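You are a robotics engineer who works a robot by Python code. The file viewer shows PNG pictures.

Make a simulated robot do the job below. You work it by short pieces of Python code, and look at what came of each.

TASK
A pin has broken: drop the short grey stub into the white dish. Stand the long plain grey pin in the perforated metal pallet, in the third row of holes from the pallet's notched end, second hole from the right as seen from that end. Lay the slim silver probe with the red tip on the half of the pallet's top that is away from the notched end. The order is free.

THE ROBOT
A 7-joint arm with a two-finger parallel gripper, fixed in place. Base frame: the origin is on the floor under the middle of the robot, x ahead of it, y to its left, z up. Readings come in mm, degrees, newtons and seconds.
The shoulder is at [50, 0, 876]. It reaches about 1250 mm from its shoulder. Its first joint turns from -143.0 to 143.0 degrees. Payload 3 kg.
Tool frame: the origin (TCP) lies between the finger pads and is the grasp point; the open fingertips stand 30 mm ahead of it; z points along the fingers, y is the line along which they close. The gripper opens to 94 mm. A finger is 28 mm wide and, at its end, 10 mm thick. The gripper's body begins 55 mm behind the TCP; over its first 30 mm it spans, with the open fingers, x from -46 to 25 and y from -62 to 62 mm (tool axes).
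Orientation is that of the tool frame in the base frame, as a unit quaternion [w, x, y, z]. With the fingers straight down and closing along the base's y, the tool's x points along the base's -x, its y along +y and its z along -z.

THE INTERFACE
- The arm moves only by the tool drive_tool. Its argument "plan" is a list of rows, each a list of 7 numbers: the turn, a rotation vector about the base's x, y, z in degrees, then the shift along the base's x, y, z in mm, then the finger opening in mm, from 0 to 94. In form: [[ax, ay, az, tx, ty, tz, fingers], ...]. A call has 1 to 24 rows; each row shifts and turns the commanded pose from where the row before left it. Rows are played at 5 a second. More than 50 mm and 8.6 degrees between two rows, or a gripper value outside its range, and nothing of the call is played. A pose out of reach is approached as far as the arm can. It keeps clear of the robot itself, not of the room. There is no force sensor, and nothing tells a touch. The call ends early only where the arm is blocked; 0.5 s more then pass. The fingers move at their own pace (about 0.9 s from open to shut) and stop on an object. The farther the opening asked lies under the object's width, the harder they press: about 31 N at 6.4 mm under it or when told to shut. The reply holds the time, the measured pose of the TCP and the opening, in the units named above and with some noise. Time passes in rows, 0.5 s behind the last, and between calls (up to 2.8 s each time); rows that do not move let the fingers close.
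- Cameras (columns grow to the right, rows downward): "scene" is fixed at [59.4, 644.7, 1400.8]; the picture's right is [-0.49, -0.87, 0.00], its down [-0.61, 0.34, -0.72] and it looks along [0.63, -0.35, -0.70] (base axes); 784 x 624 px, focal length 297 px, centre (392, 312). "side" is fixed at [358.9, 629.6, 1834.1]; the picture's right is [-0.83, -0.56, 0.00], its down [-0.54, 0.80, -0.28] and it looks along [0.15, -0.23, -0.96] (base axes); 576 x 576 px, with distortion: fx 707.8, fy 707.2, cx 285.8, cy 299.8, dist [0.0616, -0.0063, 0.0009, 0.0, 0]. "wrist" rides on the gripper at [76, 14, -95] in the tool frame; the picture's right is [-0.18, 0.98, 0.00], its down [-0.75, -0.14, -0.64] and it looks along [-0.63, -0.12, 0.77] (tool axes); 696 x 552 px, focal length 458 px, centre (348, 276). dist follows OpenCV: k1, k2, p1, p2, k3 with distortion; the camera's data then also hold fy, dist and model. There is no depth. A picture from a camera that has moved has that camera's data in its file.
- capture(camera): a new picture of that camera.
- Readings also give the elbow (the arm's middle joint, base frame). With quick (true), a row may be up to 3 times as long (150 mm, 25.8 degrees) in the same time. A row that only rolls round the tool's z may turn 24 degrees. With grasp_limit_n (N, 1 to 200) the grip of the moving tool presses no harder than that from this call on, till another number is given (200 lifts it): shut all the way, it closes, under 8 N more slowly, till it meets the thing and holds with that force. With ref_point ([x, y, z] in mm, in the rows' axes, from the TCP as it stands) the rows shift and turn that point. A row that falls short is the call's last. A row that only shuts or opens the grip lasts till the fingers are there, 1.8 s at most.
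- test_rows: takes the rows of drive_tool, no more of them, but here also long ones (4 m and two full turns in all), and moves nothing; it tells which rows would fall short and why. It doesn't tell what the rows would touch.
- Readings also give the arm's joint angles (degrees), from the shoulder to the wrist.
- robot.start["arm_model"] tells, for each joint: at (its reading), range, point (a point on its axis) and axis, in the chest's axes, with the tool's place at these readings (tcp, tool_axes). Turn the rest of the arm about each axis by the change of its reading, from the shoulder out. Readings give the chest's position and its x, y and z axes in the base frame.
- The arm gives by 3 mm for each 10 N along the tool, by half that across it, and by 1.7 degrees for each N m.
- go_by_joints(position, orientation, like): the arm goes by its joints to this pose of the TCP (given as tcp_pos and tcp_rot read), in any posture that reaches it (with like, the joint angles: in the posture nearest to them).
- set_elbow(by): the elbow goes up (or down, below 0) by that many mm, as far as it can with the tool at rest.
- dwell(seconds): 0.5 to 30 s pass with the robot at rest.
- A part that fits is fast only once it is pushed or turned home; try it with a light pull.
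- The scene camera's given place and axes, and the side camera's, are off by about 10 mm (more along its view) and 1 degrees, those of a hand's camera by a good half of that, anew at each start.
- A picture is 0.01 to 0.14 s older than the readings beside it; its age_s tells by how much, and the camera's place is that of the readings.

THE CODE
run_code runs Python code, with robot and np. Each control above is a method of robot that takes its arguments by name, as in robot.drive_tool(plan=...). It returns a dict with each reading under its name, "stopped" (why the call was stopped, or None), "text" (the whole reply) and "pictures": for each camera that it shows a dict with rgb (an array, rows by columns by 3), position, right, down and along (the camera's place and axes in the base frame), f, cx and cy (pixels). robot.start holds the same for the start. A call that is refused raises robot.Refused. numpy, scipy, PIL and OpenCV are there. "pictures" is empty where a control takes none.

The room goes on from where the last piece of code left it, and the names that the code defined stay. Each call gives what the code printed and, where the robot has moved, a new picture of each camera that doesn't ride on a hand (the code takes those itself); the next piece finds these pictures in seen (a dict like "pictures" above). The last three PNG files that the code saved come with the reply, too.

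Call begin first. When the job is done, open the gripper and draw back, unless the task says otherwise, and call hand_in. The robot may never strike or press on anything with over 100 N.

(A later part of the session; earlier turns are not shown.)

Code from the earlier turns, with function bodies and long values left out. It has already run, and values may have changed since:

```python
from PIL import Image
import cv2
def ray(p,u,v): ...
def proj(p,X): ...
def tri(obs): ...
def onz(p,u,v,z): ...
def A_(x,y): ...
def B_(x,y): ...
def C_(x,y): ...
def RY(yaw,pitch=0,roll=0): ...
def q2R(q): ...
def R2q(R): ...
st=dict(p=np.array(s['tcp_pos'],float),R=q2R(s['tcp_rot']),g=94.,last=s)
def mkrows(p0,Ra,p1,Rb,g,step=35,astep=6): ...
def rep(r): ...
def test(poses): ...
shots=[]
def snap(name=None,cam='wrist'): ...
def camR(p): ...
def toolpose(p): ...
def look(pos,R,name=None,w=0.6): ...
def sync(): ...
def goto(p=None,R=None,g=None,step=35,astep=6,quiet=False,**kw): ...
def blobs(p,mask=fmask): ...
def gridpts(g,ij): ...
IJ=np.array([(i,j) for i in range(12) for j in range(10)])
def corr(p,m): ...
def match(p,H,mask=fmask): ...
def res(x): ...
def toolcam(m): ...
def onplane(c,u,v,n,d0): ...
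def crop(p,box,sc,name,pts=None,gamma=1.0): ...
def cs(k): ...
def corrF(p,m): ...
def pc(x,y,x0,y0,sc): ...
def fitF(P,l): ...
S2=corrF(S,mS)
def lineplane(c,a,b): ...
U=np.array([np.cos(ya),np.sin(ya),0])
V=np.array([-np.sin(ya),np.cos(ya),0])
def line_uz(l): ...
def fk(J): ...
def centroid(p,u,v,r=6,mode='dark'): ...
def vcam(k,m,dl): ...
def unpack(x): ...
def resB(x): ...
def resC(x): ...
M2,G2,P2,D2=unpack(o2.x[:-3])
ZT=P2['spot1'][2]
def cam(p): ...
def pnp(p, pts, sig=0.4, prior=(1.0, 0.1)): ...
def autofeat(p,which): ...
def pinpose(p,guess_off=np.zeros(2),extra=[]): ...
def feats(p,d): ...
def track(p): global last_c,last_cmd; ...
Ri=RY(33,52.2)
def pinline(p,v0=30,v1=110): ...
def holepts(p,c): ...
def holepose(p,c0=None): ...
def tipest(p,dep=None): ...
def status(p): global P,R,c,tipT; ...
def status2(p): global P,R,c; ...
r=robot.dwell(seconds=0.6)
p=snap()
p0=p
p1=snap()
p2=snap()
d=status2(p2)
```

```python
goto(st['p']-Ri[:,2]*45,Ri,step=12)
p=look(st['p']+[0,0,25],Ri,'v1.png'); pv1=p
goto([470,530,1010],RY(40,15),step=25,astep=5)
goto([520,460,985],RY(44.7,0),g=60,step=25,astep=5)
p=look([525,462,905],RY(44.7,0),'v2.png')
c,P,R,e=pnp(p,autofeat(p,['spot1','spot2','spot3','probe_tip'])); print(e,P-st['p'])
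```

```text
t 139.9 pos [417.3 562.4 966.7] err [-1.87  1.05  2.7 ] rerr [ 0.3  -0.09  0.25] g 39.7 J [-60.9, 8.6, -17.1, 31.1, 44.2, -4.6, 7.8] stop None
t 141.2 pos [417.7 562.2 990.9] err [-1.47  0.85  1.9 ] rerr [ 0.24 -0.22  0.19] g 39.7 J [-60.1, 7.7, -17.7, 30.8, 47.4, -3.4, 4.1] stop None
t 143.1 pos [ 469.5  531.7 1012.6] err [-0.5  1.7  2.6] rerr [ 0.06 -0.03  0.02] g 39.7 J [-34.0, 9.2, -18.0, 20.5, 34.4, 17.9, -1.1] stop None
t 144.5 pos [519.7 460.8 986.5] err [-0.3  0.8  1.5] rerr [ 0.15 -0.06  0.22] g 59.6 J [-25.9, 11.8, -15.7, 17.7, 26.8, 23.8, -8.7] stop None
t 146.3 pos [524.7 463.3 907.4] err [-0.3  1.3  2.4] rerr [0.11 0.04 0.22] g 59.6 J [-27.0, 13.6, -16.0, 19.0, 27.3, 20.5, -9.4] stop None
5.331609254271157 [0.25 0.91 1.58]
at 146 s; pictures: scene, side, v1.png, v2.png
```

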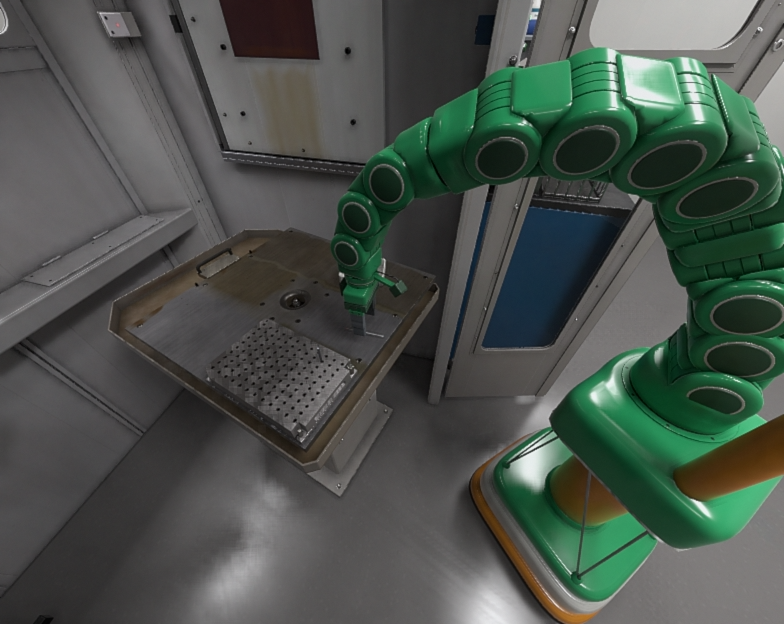

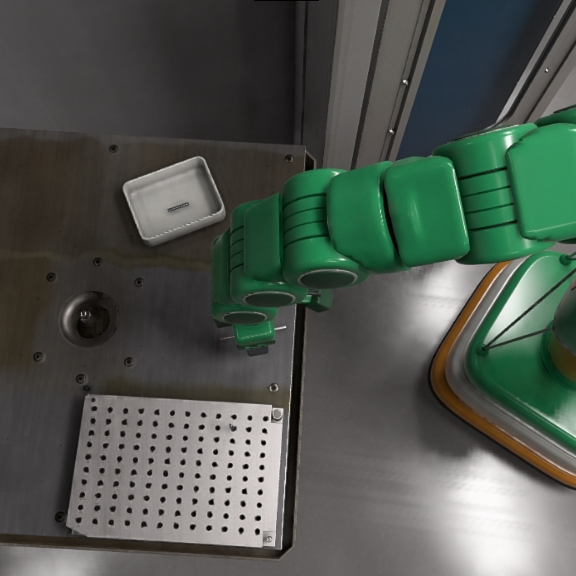

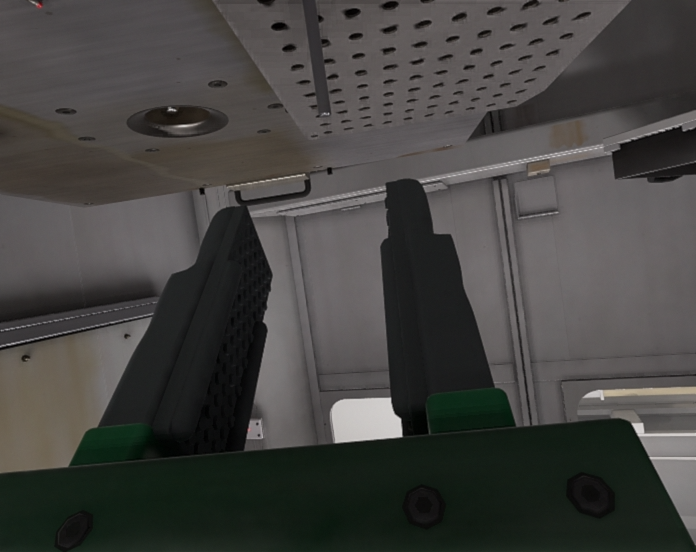

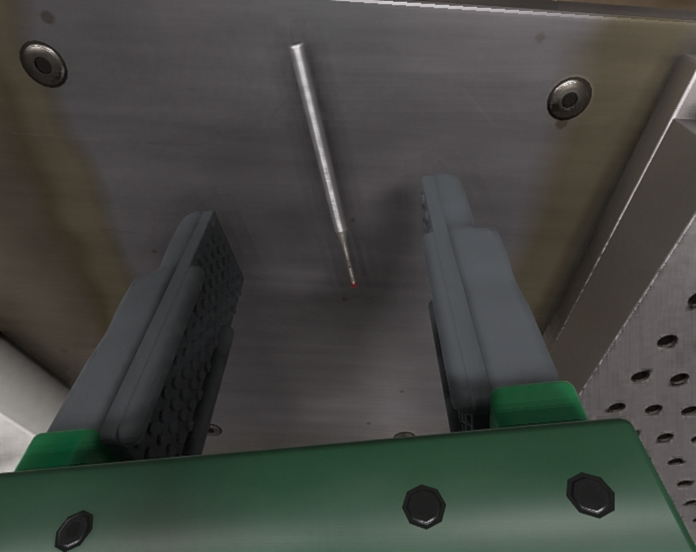

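```python
ob5=[(vcam(k,M2,D2[k]),*centroid(shots[k],*uv,r=7)) for k,uv in ((3,(561,127)),(4,(359,85)),(5,(268,30)),(16,(637,191)))]
for o_ in ob5: print(onz(*o_,ZT))
P2['spot5']=np.mean([onz(*o_,ZT) for o_ in ob5],0)
ft=[(P2['spot5'],np.array(centroid(p,540,38,r=9))),(P2['bolt'],np.array([43.5,64])),(P2['bolt2'],np.array([569.5,98.5])),(P2['probe_tip'],np.array(centroid(p,353,285,mode='red'))),(P2['spot3'],np.array(centroid(p,343,299,r=6)))]
c,P,R,e=pnp(p,ft); print(e,P-st['p'],[proj(c,X)-uv for X,uv in ft])
pe=onz(c,296.5,45.5,ZT+2.5); ptip=onz(c,*ft[3][1],ZT+2.5); ps=onz(c,340.5,231,ZT+2.5); print(pe,ps,ptip,np.linalg.norm(ps-pe))
b_=(ps-pe)/np.linalg.norm(ps-pe); yb=np.degrees(np.arctan2(b_[1],b_[0])); print(yb)
Pp=pe+36*b_; Pp[2]=ZT+30+1.33+0.35
off=P-st['p']; Rp=RY(yb,0)
p=look(Pp-off+[0,0,8],Rp) if goto(g=30,quiet=True) else None
crop(p,(0,0,696,420),2,'v3.png',gamma=.7,pts=proj(cam(p),np.array(list(P2.values()))));
```

```text
[450.21 491.33 838.56]
[450.21 491.13 838.56]
[450.13 491.39 838.56]
[450.33 491.51 838.56]
0.13586769160398393 [0.29 0.88 1.64] [array([ 0.27, -0.03]), array([-0.02,  0.11]), array([-0.13,  0.01]), array([-0.13, -0.26]), array([0.01, 0.03])]
[493.45 430.8  841.06] [542.83 479.65 841.06] [563.51 500.4  841.06] 69.45664238091122
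44.69337599553138
t 148.9 pos [519.8 457.6 879.1] err [1.05 2.36 2.5 ] rerr [0.11 0.04 0.23] g 29.6 J [-28.0, 14.0, -15.8, 19.9, 27.9, 19.0, -10.6] stop None
at 149 s; pictures: scene, side, v3.png
```

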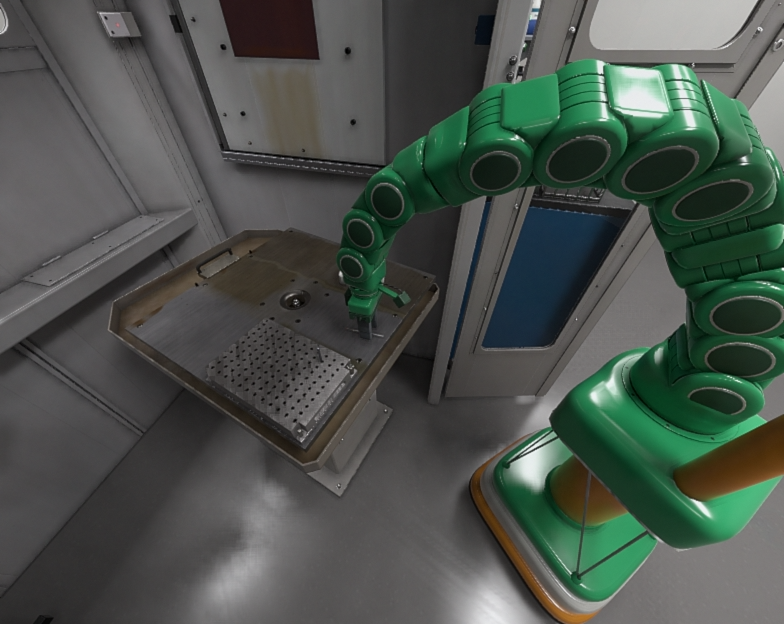

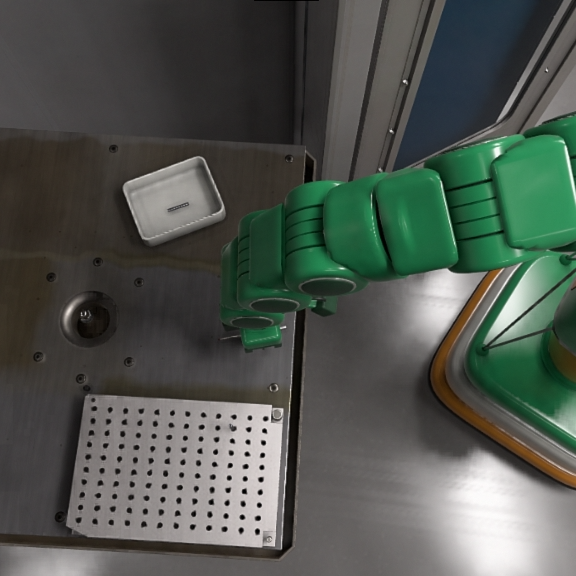

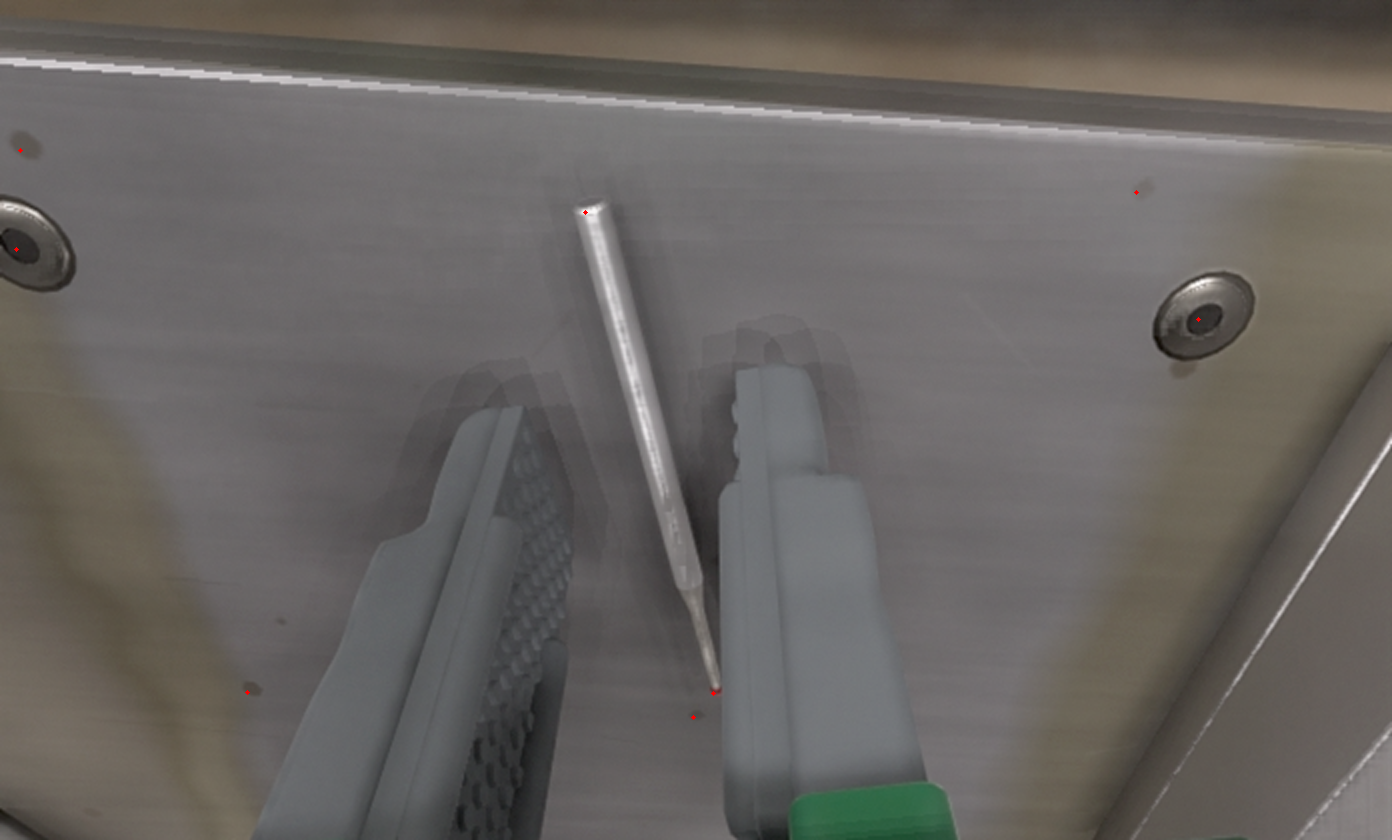

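```python
def probepose(p):
    c=cam(p)
    for it in range(2):
        ft=[]
        for n,r_ in (('spot5',9),('spot2',7),('spot3',6),('bolt2',9),('spot1',10)):
            uv=proj(c,P2[n])
            if uv[0]<r_+4: continue
            ft.append((P2[n],np.array(centroid(p,*uv,r=r_))))
        c,P,R,e=pnp(p,ft)
    print('n',len(ft),'e %.2f'%e,'tip h %.2f'%(P[2]-30-ZT),'probe',R.T@(pe-P),R.T@(ps-P)); return c,P,R
c,P,R=probepose(p)
p=look(st['p']+(Pp-P)+[0,0,2.0],Rp); c,P,R=probepose(p)
p=look(st['p']+(Pp-P)*[.5,.5,1],Rp); c,P,R=probepose(p)
crop(p,(200,80,450,380),4,'v4.png',gamma=.7,pts=proj(c,np.array([pe,ps,ptip])));
```

```text
n 4 e 0.56 tip h 10.20 probe [37.29  0.02 37.67] [-32.17  -0.12  37.73]
t 150.1 pos [519.1 456.7 872.4] err [1.24 2.35 2.33] rerr [0.11 0.04 0.23] g 29.6 J [-28.2, 14.1, -15.8, 20.1, 28.0, 18.7, -10.7] stop None
n 4 e 0.62 tip h 3.14 probe [36.17 -0.27 30.63] [-33.29  -0.46  30.65]
t 151.3 pos [518.2 457.1 871.5] err [0.26 2.94 2.89] rerr [0.11 0.04 0.23] g 29.6 J [-28.2, 14.1, -15.8, 20.2, 28.1, 18.6, -10.8] stop None
n 4 e 0.33 tip h 2.55 probe [35.49 -0.04 30.01] [-33.97  -0.21  30.08]
at 151 s; pictures: scene, side, v4.png
```

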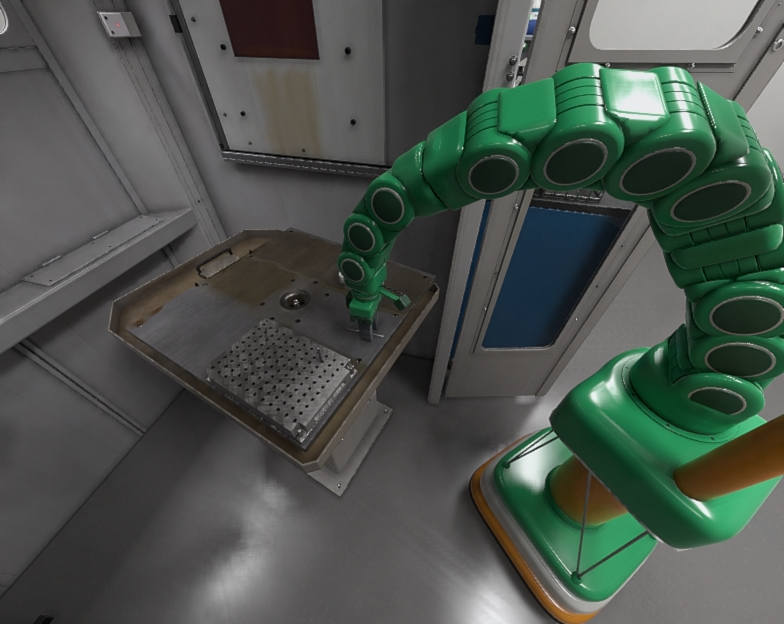

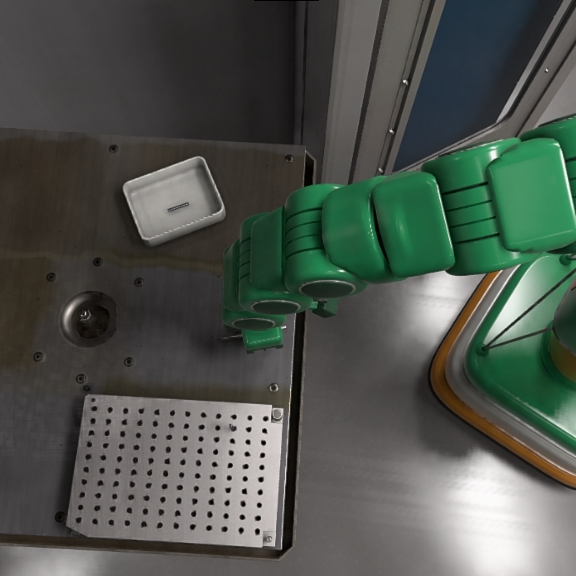

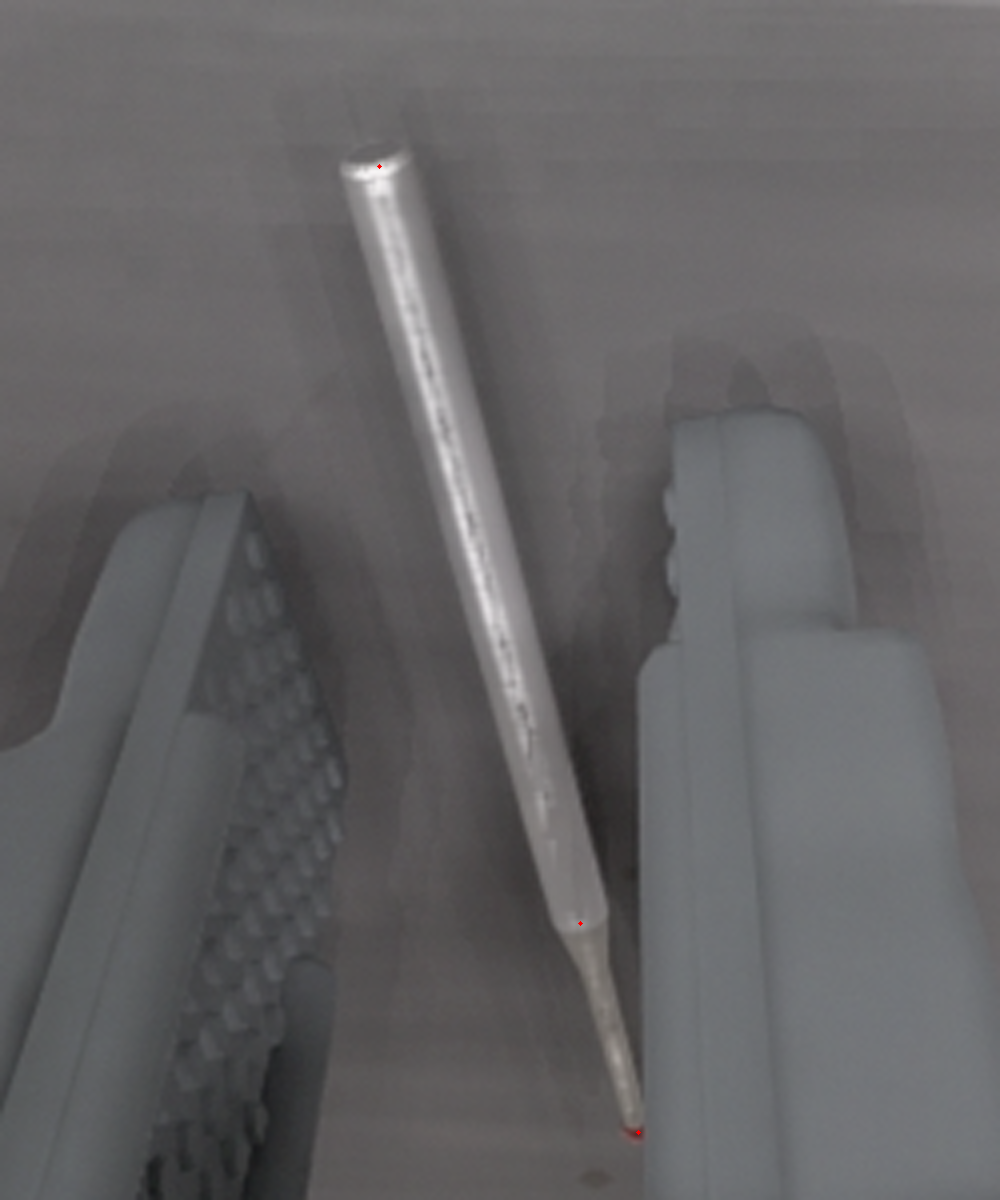

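```python
p=look(st['p']-[0,0,0.7],Rp); c,P,R=probepose(p)
p=snap(); c,P,R=probepose(p)
```

```text
t 152.5 pos [518.5 456.8 869.7] err [0.56 2.64 1.79] rerr [0.11 0.04 0.23] g 29.6 J [-28.2, 14.1, -15.8, 20.2, 28.1, 18.6, -10.8] stop None
n 4 e 0.33 tip h 1.78 probe [35.71 -0.18 29.23] [-33.74  -0.36  29.34]
n 4 e 0.30 tip h 1.75 probe [35.73 -0.2  29.19] [-33.73  -0.38  29.3 ]
at 152 s; pictures: scene, side
```

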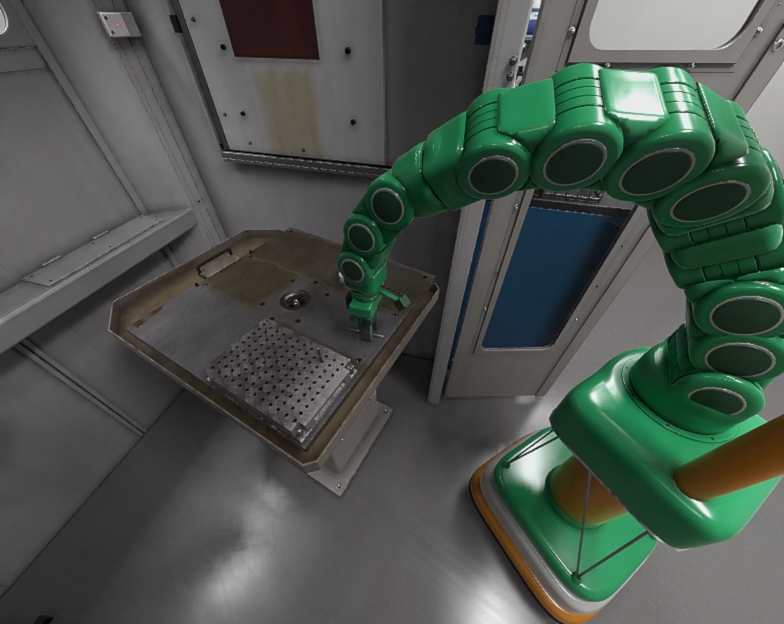

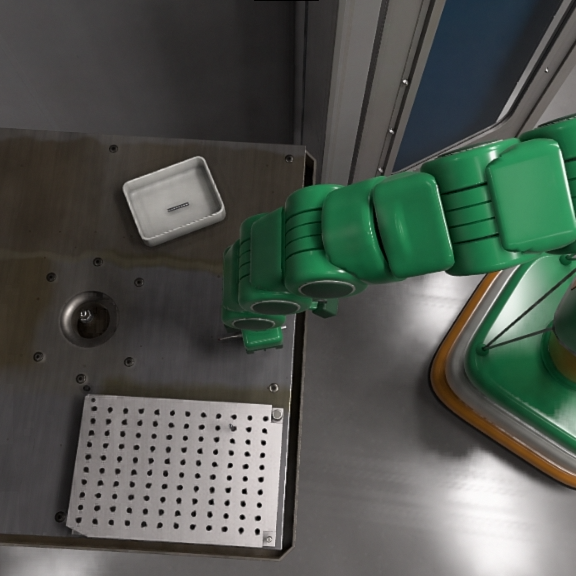

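```python
goto(g=10,grasp_limit_n=12,quiet=True)
goto(g=0,grasp_limit_n=12); r=robot.dwell(seconds=0.8); rep(r)
p1=snap()
goto(st['p']+[0,0,15],step=8); r=robot.dwell(seconds=0.5); rep(r)
p2=snap()
Image.fromarray(np.hstack([crop(q,(220,80,420,330),3,None,gamma=.7) for q in (p1,p2)])).save('v5.png')
print(gridpts(G2,[8.5,4.5]))
# pallet outline in grid units
c7=vcam(7,M2,D2[7]); c9=vcam(9,M2,D2[9])
for nm,X in (('far',onz(c9,440,345,G2[2])),('near',onz(S2,283.5,470,G2[2])),('farS',onz(S2,75,460,G2[2]))):
    d=X-G2[:3]; print(nm,d@U,d@V)
```

```text
t 154.7 pos [518.5 456.9 869.3] err [0.56 2.74 1.39] rerr [0.06 0.15 0.23] g 3.9 J [-28.2, 14.1, -15.8, 20.1, 28.0, 18.6, -10.7] stop None
t 155.5 pos [518.4 456.9 869.3] err [0.46 2.74 1.39] rerr [0.06 0.15 0.23] g 3.9 J [-28.2, 14.1, -15.8, 20.1, 28.0, 18.6, -10.7] stop None
t 156.4 pos [518.2 455.9 885.6] err [0.26 1.74 2.69] rerr [0.06 0.15 0.23] g 3.9 J [-28.1, 13.7, -15.7, 20.0, 27.8, 19.2, -10.6] stop None
t 156.9 pos [517.9 455.6 885.9] err [-0.04  1.44  2.99] rerr [0.06 0.15 0.23] g 3.9 J [-28.1, 13.7, -15.7, 20.0, 27.8, 19.2, -10.7] stop None
[556.16 712.14 878.92]
far 247.40219576931077 31.135231611393834
near -28.876583629755054 65.38821981836315
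farS 245.40153793870186 68.92846639310824
at 157 s; pictures: scene, side, v5.png
```

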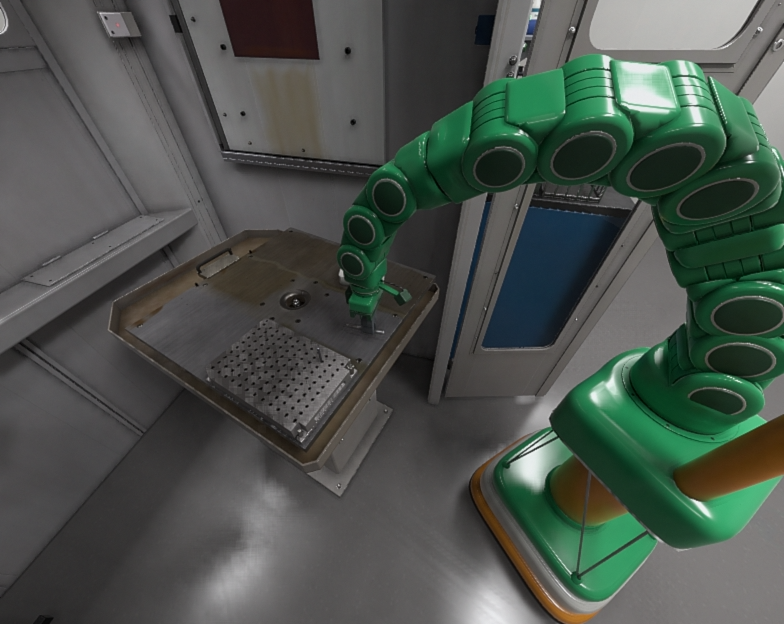

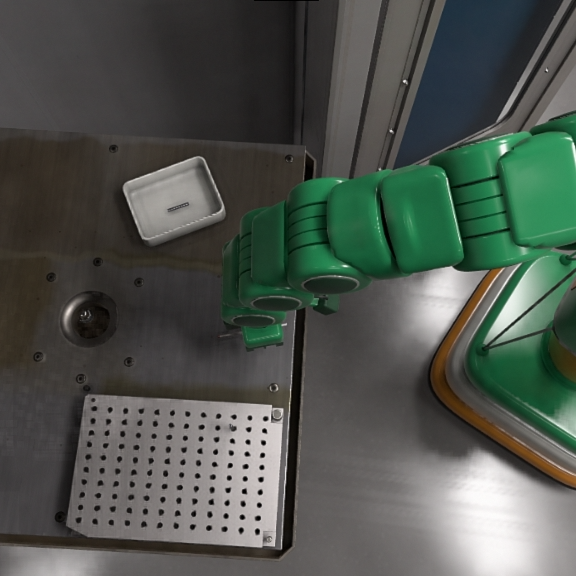

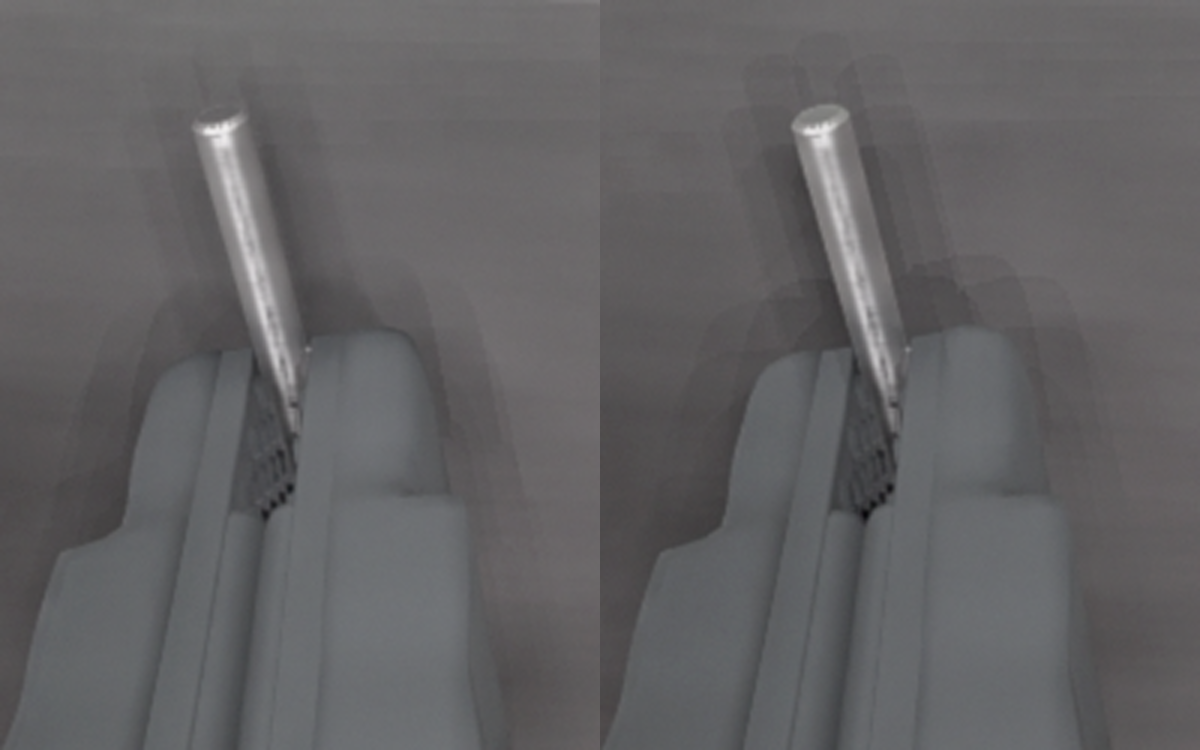

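```python
ZP=G2[2]
T=G2[:3]+8.5*G2[4]*U+58.3*V; print(T)
Rq=RY(120.65,0)
goto([520,457,980],step=20)
goto([580,580,980],RY(80,0),step=20,astep=4)
goto([T[0],T[1],975],Rq,step=20,astep=4)
p=look([T[0],T[1],ZP+30+14],Rq,'v6.png')
fm2=np.zeros((552,696),np.uint8)
cv2.fillPoly(fm2,[np.array([(165,455),(230,255),(262,190),(280,185),(275,105),(312,105),(330,180),(368,182),(402,390),(405,425),(696,395),(696,552),(0,552),(0,462)])],1)
def toppose(p,mask):
    B=blobs(p,mask); c=cam(p)
    for it in range(3):
        pr=proj(c,gridpts(G2,IJ)); D=np.linalg.norm(B[:,None,:2]-pr[None],axis=2); j=D.argmin(1); ok=D.min(1)<(10 if it==0 else 2.5)
        pts=[(gridpts(G2,IJ[jj]),b[:2]) for jj,b in zip(j[ok],B[ok])]
        c,P,R,e=pnp(p,pts,prior=(2,.15))
    d=P-G2[:3]; print('n',len(pts),'e %.2f'%e,'uv',np.array([d@U,d@V]),'tip h %.2f'%(P[2]-30-ZP),'P-cmd',P-st['p'],'z',R[:,2]*57.3); return c,P,R
c,P,R=toppose(p,fm2)
```

```text
[563.12 700.45 878.92]
t 158.3 pos [519.1 460.  982.3] err [-0.9  3.   2.3] rerr [-0.04  0.11  0.23] g 3.9 J [-26.4, 11.9, -15.3, 17.8, 26.1, 23.6, -8.5] stop None
t 160.5 pos [580.5 582.6 982.8] err [0.5 2.6 2.8] rerr [ 0.07 -0.09  0.34] g 3.9 J [-19.6, 21.1, -17.9, 3.5, 15.4, 32.6, -25.6] stop None
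TEST: would fall short: row 4, 5 (row 4: joint 6 at its end (1 is at the shoulder); short by 5.0 mm and 1.0 degrees; no clear posture reaches the last pose from here; it does with the tool turned by [8.0, -13.0, 0.0] degrees about the base axes)
Traceback (most recent call last):
  File "code47", line 7, in <module>
    goto([T[0],T[1],975],Rq,step=20,astep=4)
    ~~~~^^^^^^^^^^^^^^^^^^^^^^^^^^^^^^^^^^^^
  File "code7", line 10, in goto
    print('TEST:',t); raise RuntimeError('unreachable')
                      ^^^^^^^^^^^^^^^^^^^^^^^^^^^^^^^^^
RuntimeError: unreachable
at 160 s; pictures: scene, side
```

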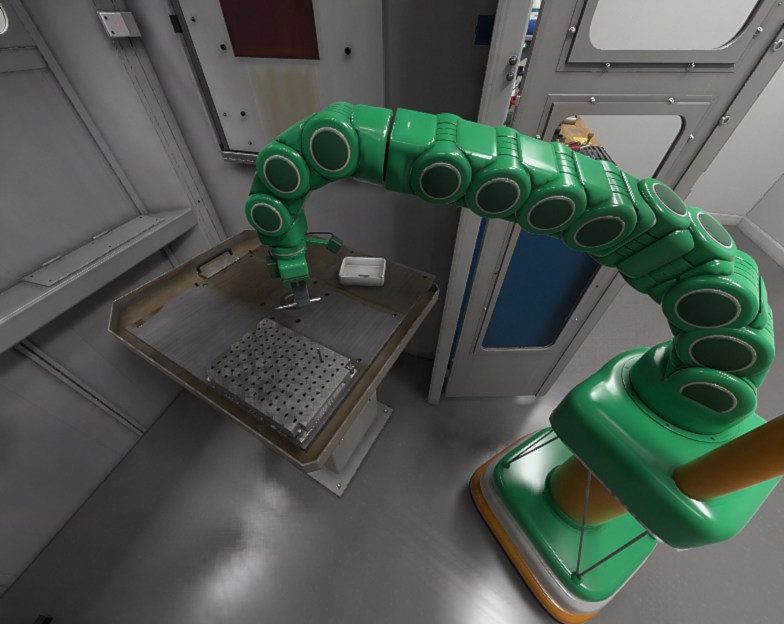

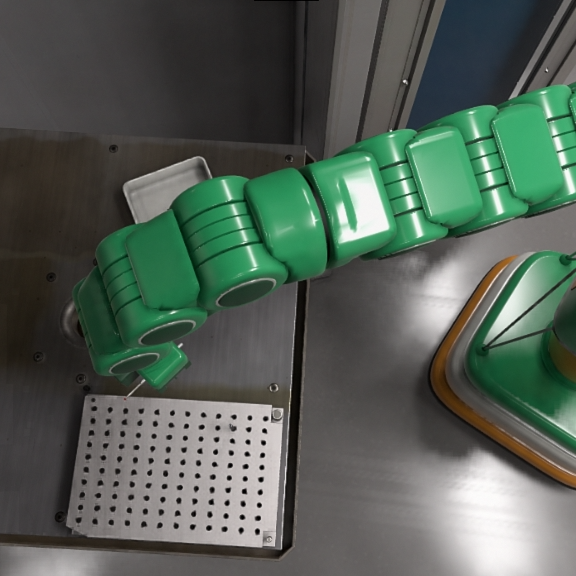

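```python
print(st['last']['elbow'])
for row in (8.5,7.5):
    T=G2[:3]+row*G2[4]*U+58.3*V; print(row,T)
    for z in (950,935):
        test([([570,640,z+10],RY(100,0)),([T[0],T[1],z],Rq),([T[0],T[1],908],Rq)])
```

```text
[425.8, 362.0, 1261.0]
8.5 [563.12 700.45 878.92]
would fall short: row 2, 3 (row 2: joint 6 at its end (1 is at the shoulder); short by 20.0 mm and 6.0 degrees; no clear posture reaches the last pose from here; it does with the tool turned by [8.0, -13.0, 0.0] degrees about the base axes)
would fall short: row 2, 3 (row 2: joint 6 at its end (1 is at the shoulder); short by 16.0 mm and 5.0 degrees; no clear posture reaches the last pose from here; it does with the tool turned by [8.0, -13.0, 0.0] degrees about the base axes)
7.5 [545.   689.73 878.92]
every row is in reach
every row is in reach
at 160 s; pictures: scene, side
```

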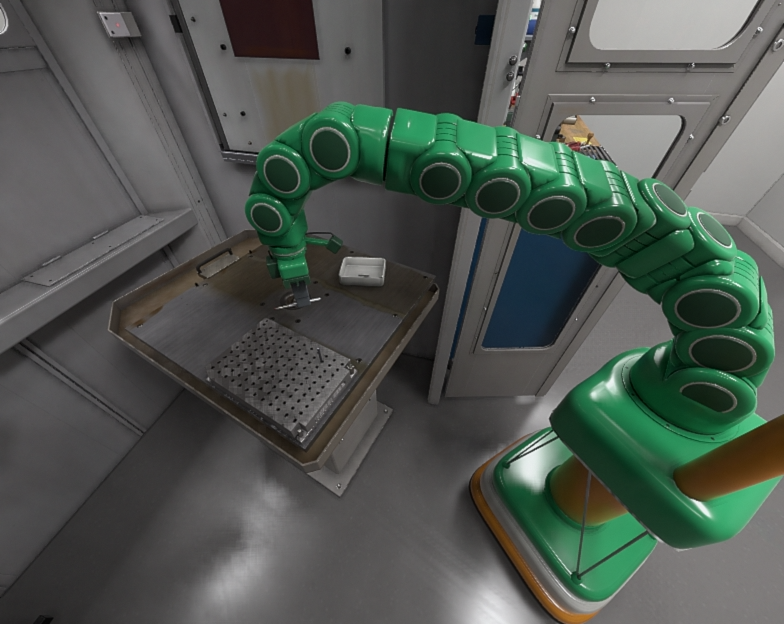

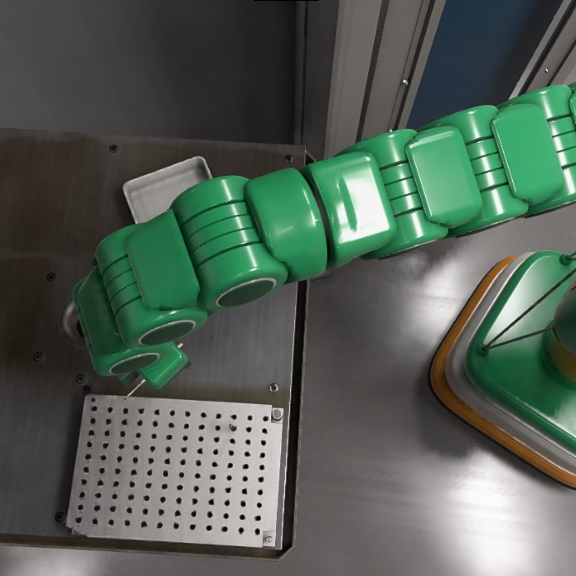

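```python
r=robot.set_elbow(by=15); print(r['text']); rep(r)
for row in (8.5,7.5):
    T=G2[:3]+row*G2[4]*U+58.3*V; print(row,T)
    test([([570,640,950],RY(100,0)),([T[0],T[1],935],Rq),([T[0],T[1],908],Rq)])
```

```text
clock: 161.4
tcp_pos: [580.4, 582.5, 982.6]
tcp_rot: [0.001, -0.644, 0.765, -0.001]
grip_width: 3.9
joint angles: [-27.2, 20.3, -13.4, 5.7, 12.7, 31.2, -28.3]
elbow: [418.3, 370.8, 1277.9]
chest position: [-0.1, 1.1, 959.5]
chest axes: [[1.0, 0.0004, -0.0001], [-0.0004, 1.0, -0.0001], [0.0001, 0.0001, 1.0]]
t 161.4 pos [580.4 582.5 982.6] err [0.4 2.5 2.6] rerr [-0.01 -0.16  0.18] g 3.9 J [-27.2, 20.3, -13.4, 5.7, 12.7, 31.2, -28.3] stop None
8.5 [563.12 700.45 878.92]
would fall short: row 2, 3 (row 2: joint 6 at its end (1 is at the shoulder); short by 17.0 mm and 6.0 degrees; no clear posture reaches the last pose from here; it does with the tool turned by [8.0, -13.0, 0.0] degrees about the base axes)
7.5 [545.   689.73 878.92]
every row is in reach
at 161 s; pictures: scene, side
```

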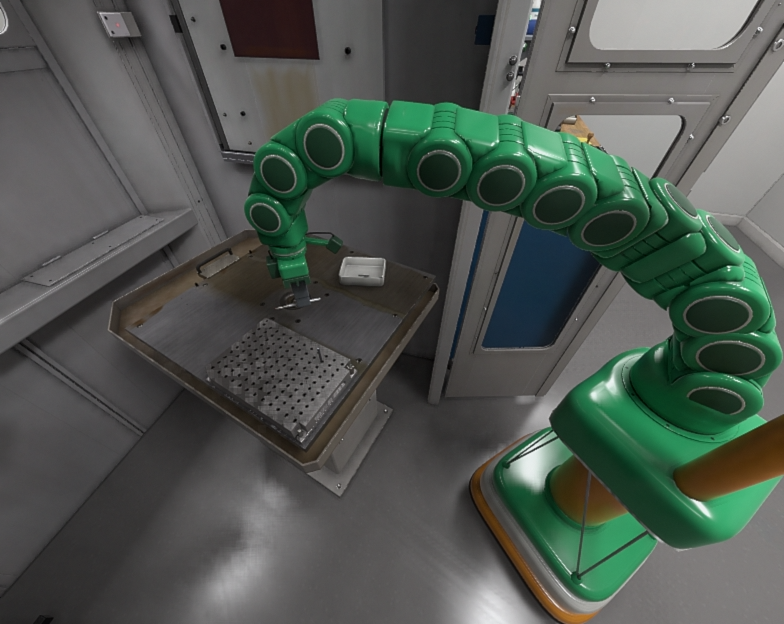

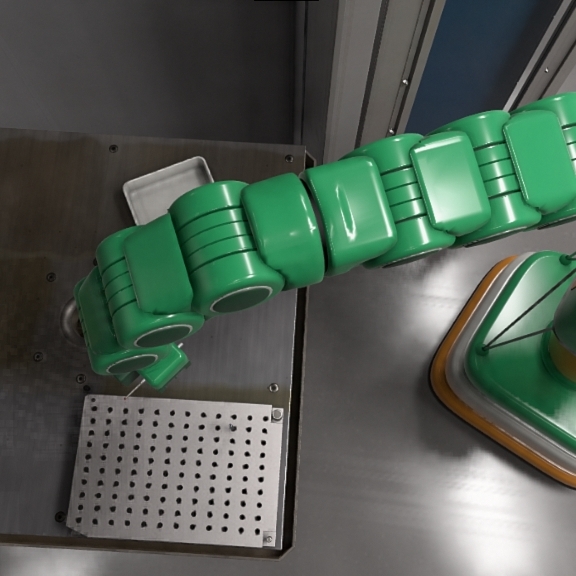

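```python
T=G2[:3]+7.5*G2[4]*U+52*V-np.array([0.3,2.0,0]); print(T)
goto([565,635,965],RY(100,0),step=15,astep=4)
goto([T[0],T[1],945],Rq,step=12,astep=4)
p=look([T[0],T[1],ZP+30+12],Rq,'v6.png')
fm2=np.zeros((552,696),np.uint8)
cv2.fillPoly(fm2,[np.array([(165,455),(230,255),(262,190),(280,185),(275,105),(312,105),(330,180),(368,182),(402,390),(405,425),(696,395),(696,552),(0,552),(0,462)])],1)
def toppose(p,mask):
    B=blobs(p,mask); c=cam(p)
    for it in range(3):
        pr=proj(c,gridpts(G2,IJ)); D=np.linalg.norm(B[:,None,:2]-pr[None],axis=2); j=D.argmin(1); ok=D.min(1)<(10 if it==0 else 2.5)
        pts=[(gridpts(G2,IJ[jj]),b[:2]) for jj,b in zip(j[ok],B[ok])]
        c,P,R,e=pnp(p,pts,prior=(2,.15))
    d=P-G2[:3]; print('n',len(pts),'e %.2f'%e,'uv',np.array([d@U,d@V]),'tip h %.2f'%(P[2]-30-ZP),'P-cmd',P-st['p'],'z',R[:,2]*57.3); return c,P,R
c,P,R=toppose(p,fm2)
```

```text
[547.91 682.31 878.92]
t 163.0 pos [565.  636.7 967.7] err [0.  1.7 2.7] rerr [ 0.25 -0.06 -0.02] g 3.9 J [-29.5, 23.8, -13.8, 0.9, 8.8, 34.2, -42.1] stop None
t 164.8 pos [547.4 684.3 948.1] err [-0.51  1.99  3.1 ] rerr [ 0.1  -0.06  0.02] g 3.9 J [-42.2, 26.7, -7.7, -2.4, 2.9, 36.3, -62.3] stop None
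t 166.0 pos [549.1 685.4 923.8] err [1.19 3.09 2.88] rerr [ 0.1  -0.06  0.02] g 3.9 J [-45.9, 25.8, -5.3, 0.3, 2.4, 33.7, -63.9] stop None
n 53 e 0.50 uv [159.11  51.59] tip h 15.38 P-cmd [1.57 2.27 3.38] z [  0.02   0.2  -57.3 ]
at 166 s; pictures: scene, side, v6.png
```

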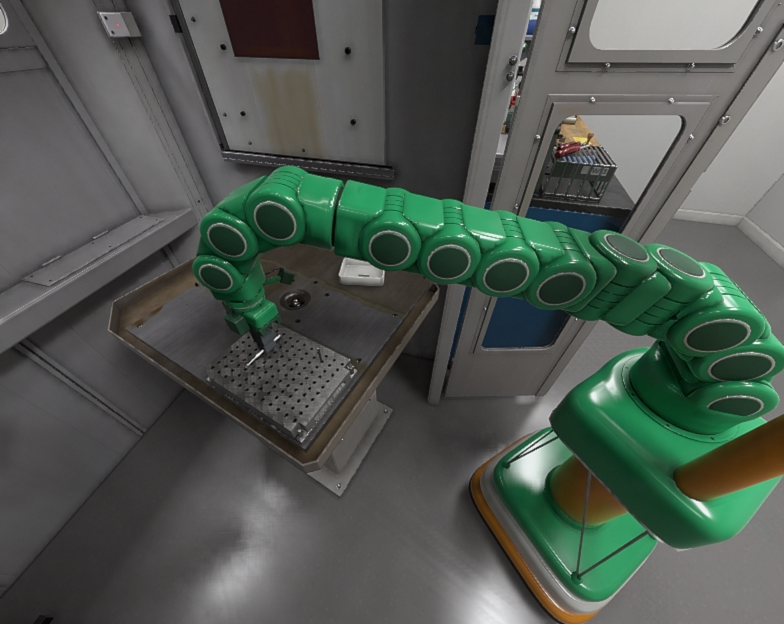

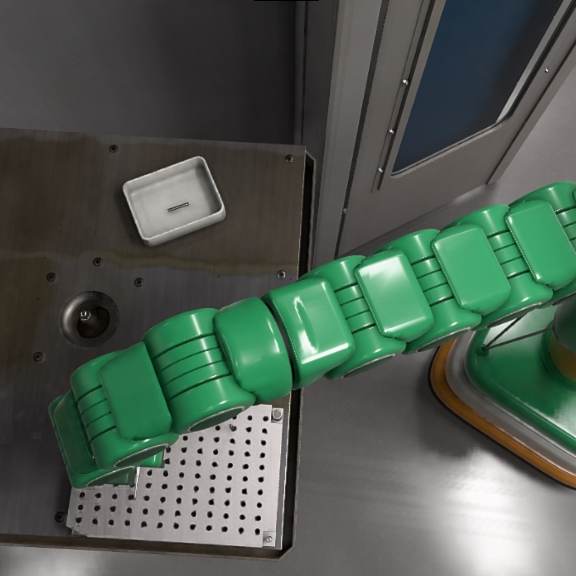

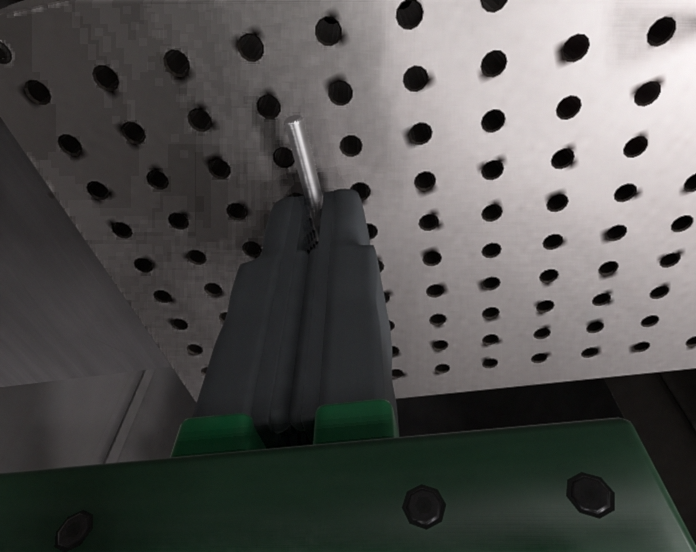

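```python
p=look(st['p']-1.0*U-[0,0,P[2]-30-ZP-4.0],Rq); c,P,R=toppose(p,fm2)
p=look(st['p']-[0,0,P[2]-30-ZP-1.9],Rq); c,P,R=toppose(p,fm2)
crop(p,(200,60,450,300),4,'v7.png',gamma=.7);
```

```text
t 167.9 pos [548.6 685.8 912.2] err [1.55 4.   2.66] rerr [ 0.06  0.1  -0.14] g 3.9 J [-45.7, 25.9, -5.4, 0.6, 2.4, 33.2, -63.8] stop None
n 48 e 0.46 uv [159.08  52.34] tip h 4.50 P-cmd [2.02 3.41 3.87] z [  0.    0.2 -57.3]
t 169.1 pos [546.8 684.9 910.7] err [-0.25  3.1   3.76] rerr [ 0.06  0.1  -0.14] g 3.9 J [-45.7, 25.8, -5.5, 0.9, 2.5, 32.9, -63.8] stop None
n 54 e 0.51 uv [158.43  52.03] tip h 1.65 P-cmd [1.62 2.81 3.62] z [ -0.    0.2 -57.3]
at 169 s; pictures: scene, side, v7.png
```

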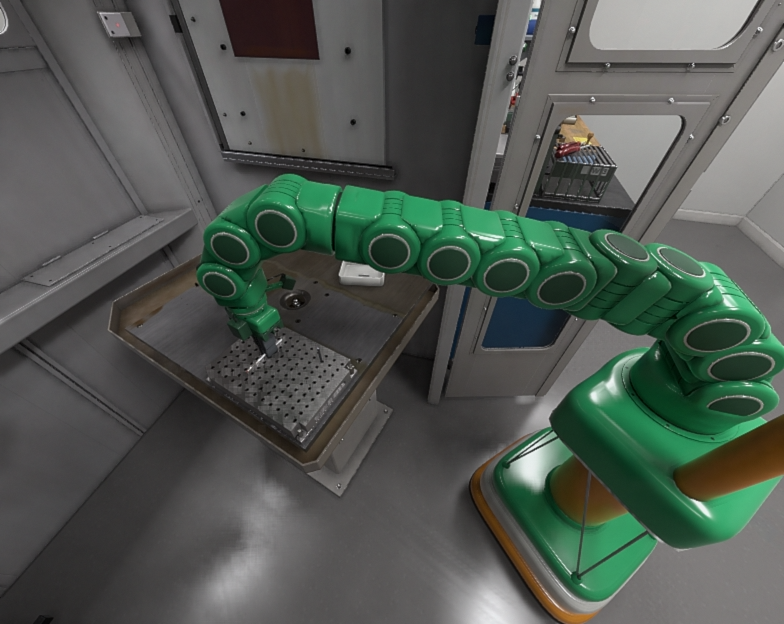

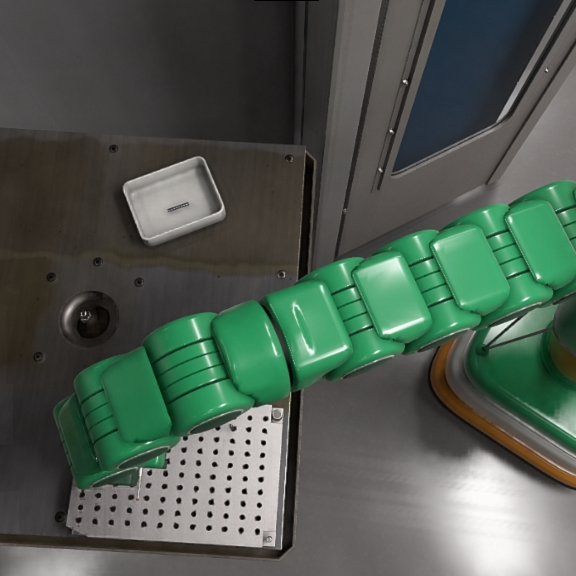

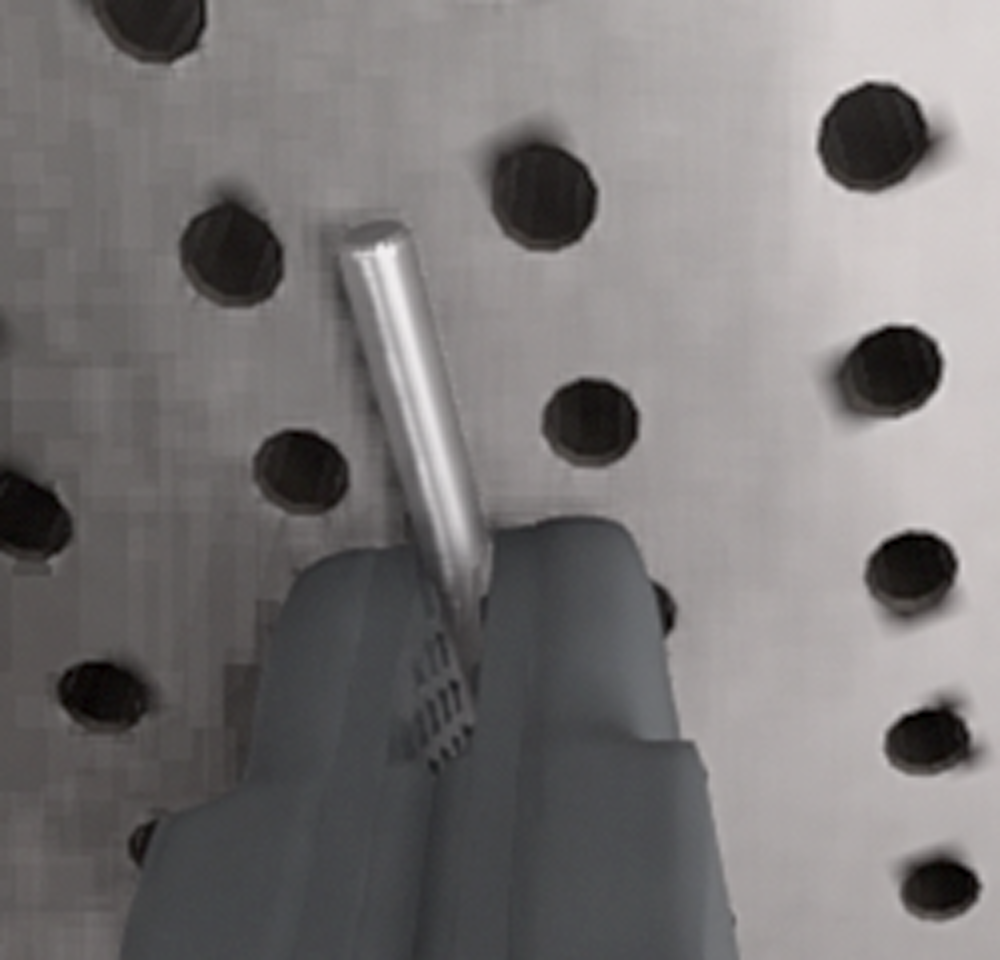

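```python
goto(g=8); robot.dwell(seconds=1.0); q1=snap()
goto(g=22); robot.dwell(seconds=1.5); q2=snap()
goto(st['p']+[0,0,12],step=6); robot.dwell(seconds=1.0); q3=snap()
Image.fromarray(np.hstack([crop(q,(230,60,420,380),3,None,gamma=.7) for q in (q1,q2,q3)])).save('v8.png')
```

```text
t 170.0 pos [547.1 685.3 911. ] err [0.05 3.5  4.06] rerr [ 0.06  0.1  -0.14] g 8.6 J [-45.7, 25.8, -5.5, 0.8, 2.5, 33.0, -63.8] stop None
t 171.6 pos [547.2 685.3 910.6] err [0.15 3.5  3.66] rerr [ 0.06  0.1  -0.14] g 21.6 J [-45.7, 25.9, -5.5, 0.8, 2.5, 33.0, -63.8] stop None
t 174.1 pos [547.3 685.8 921.8] err [0.25 4.   2.86] rerr [ 0.06  0.1  -0.14] g 21.6 J [-45.7, 25.9, -5.5, 0.2, 2.4, 33.7, -63.7] stop None
at 175 s; pictures: scene, side, v8.png
```

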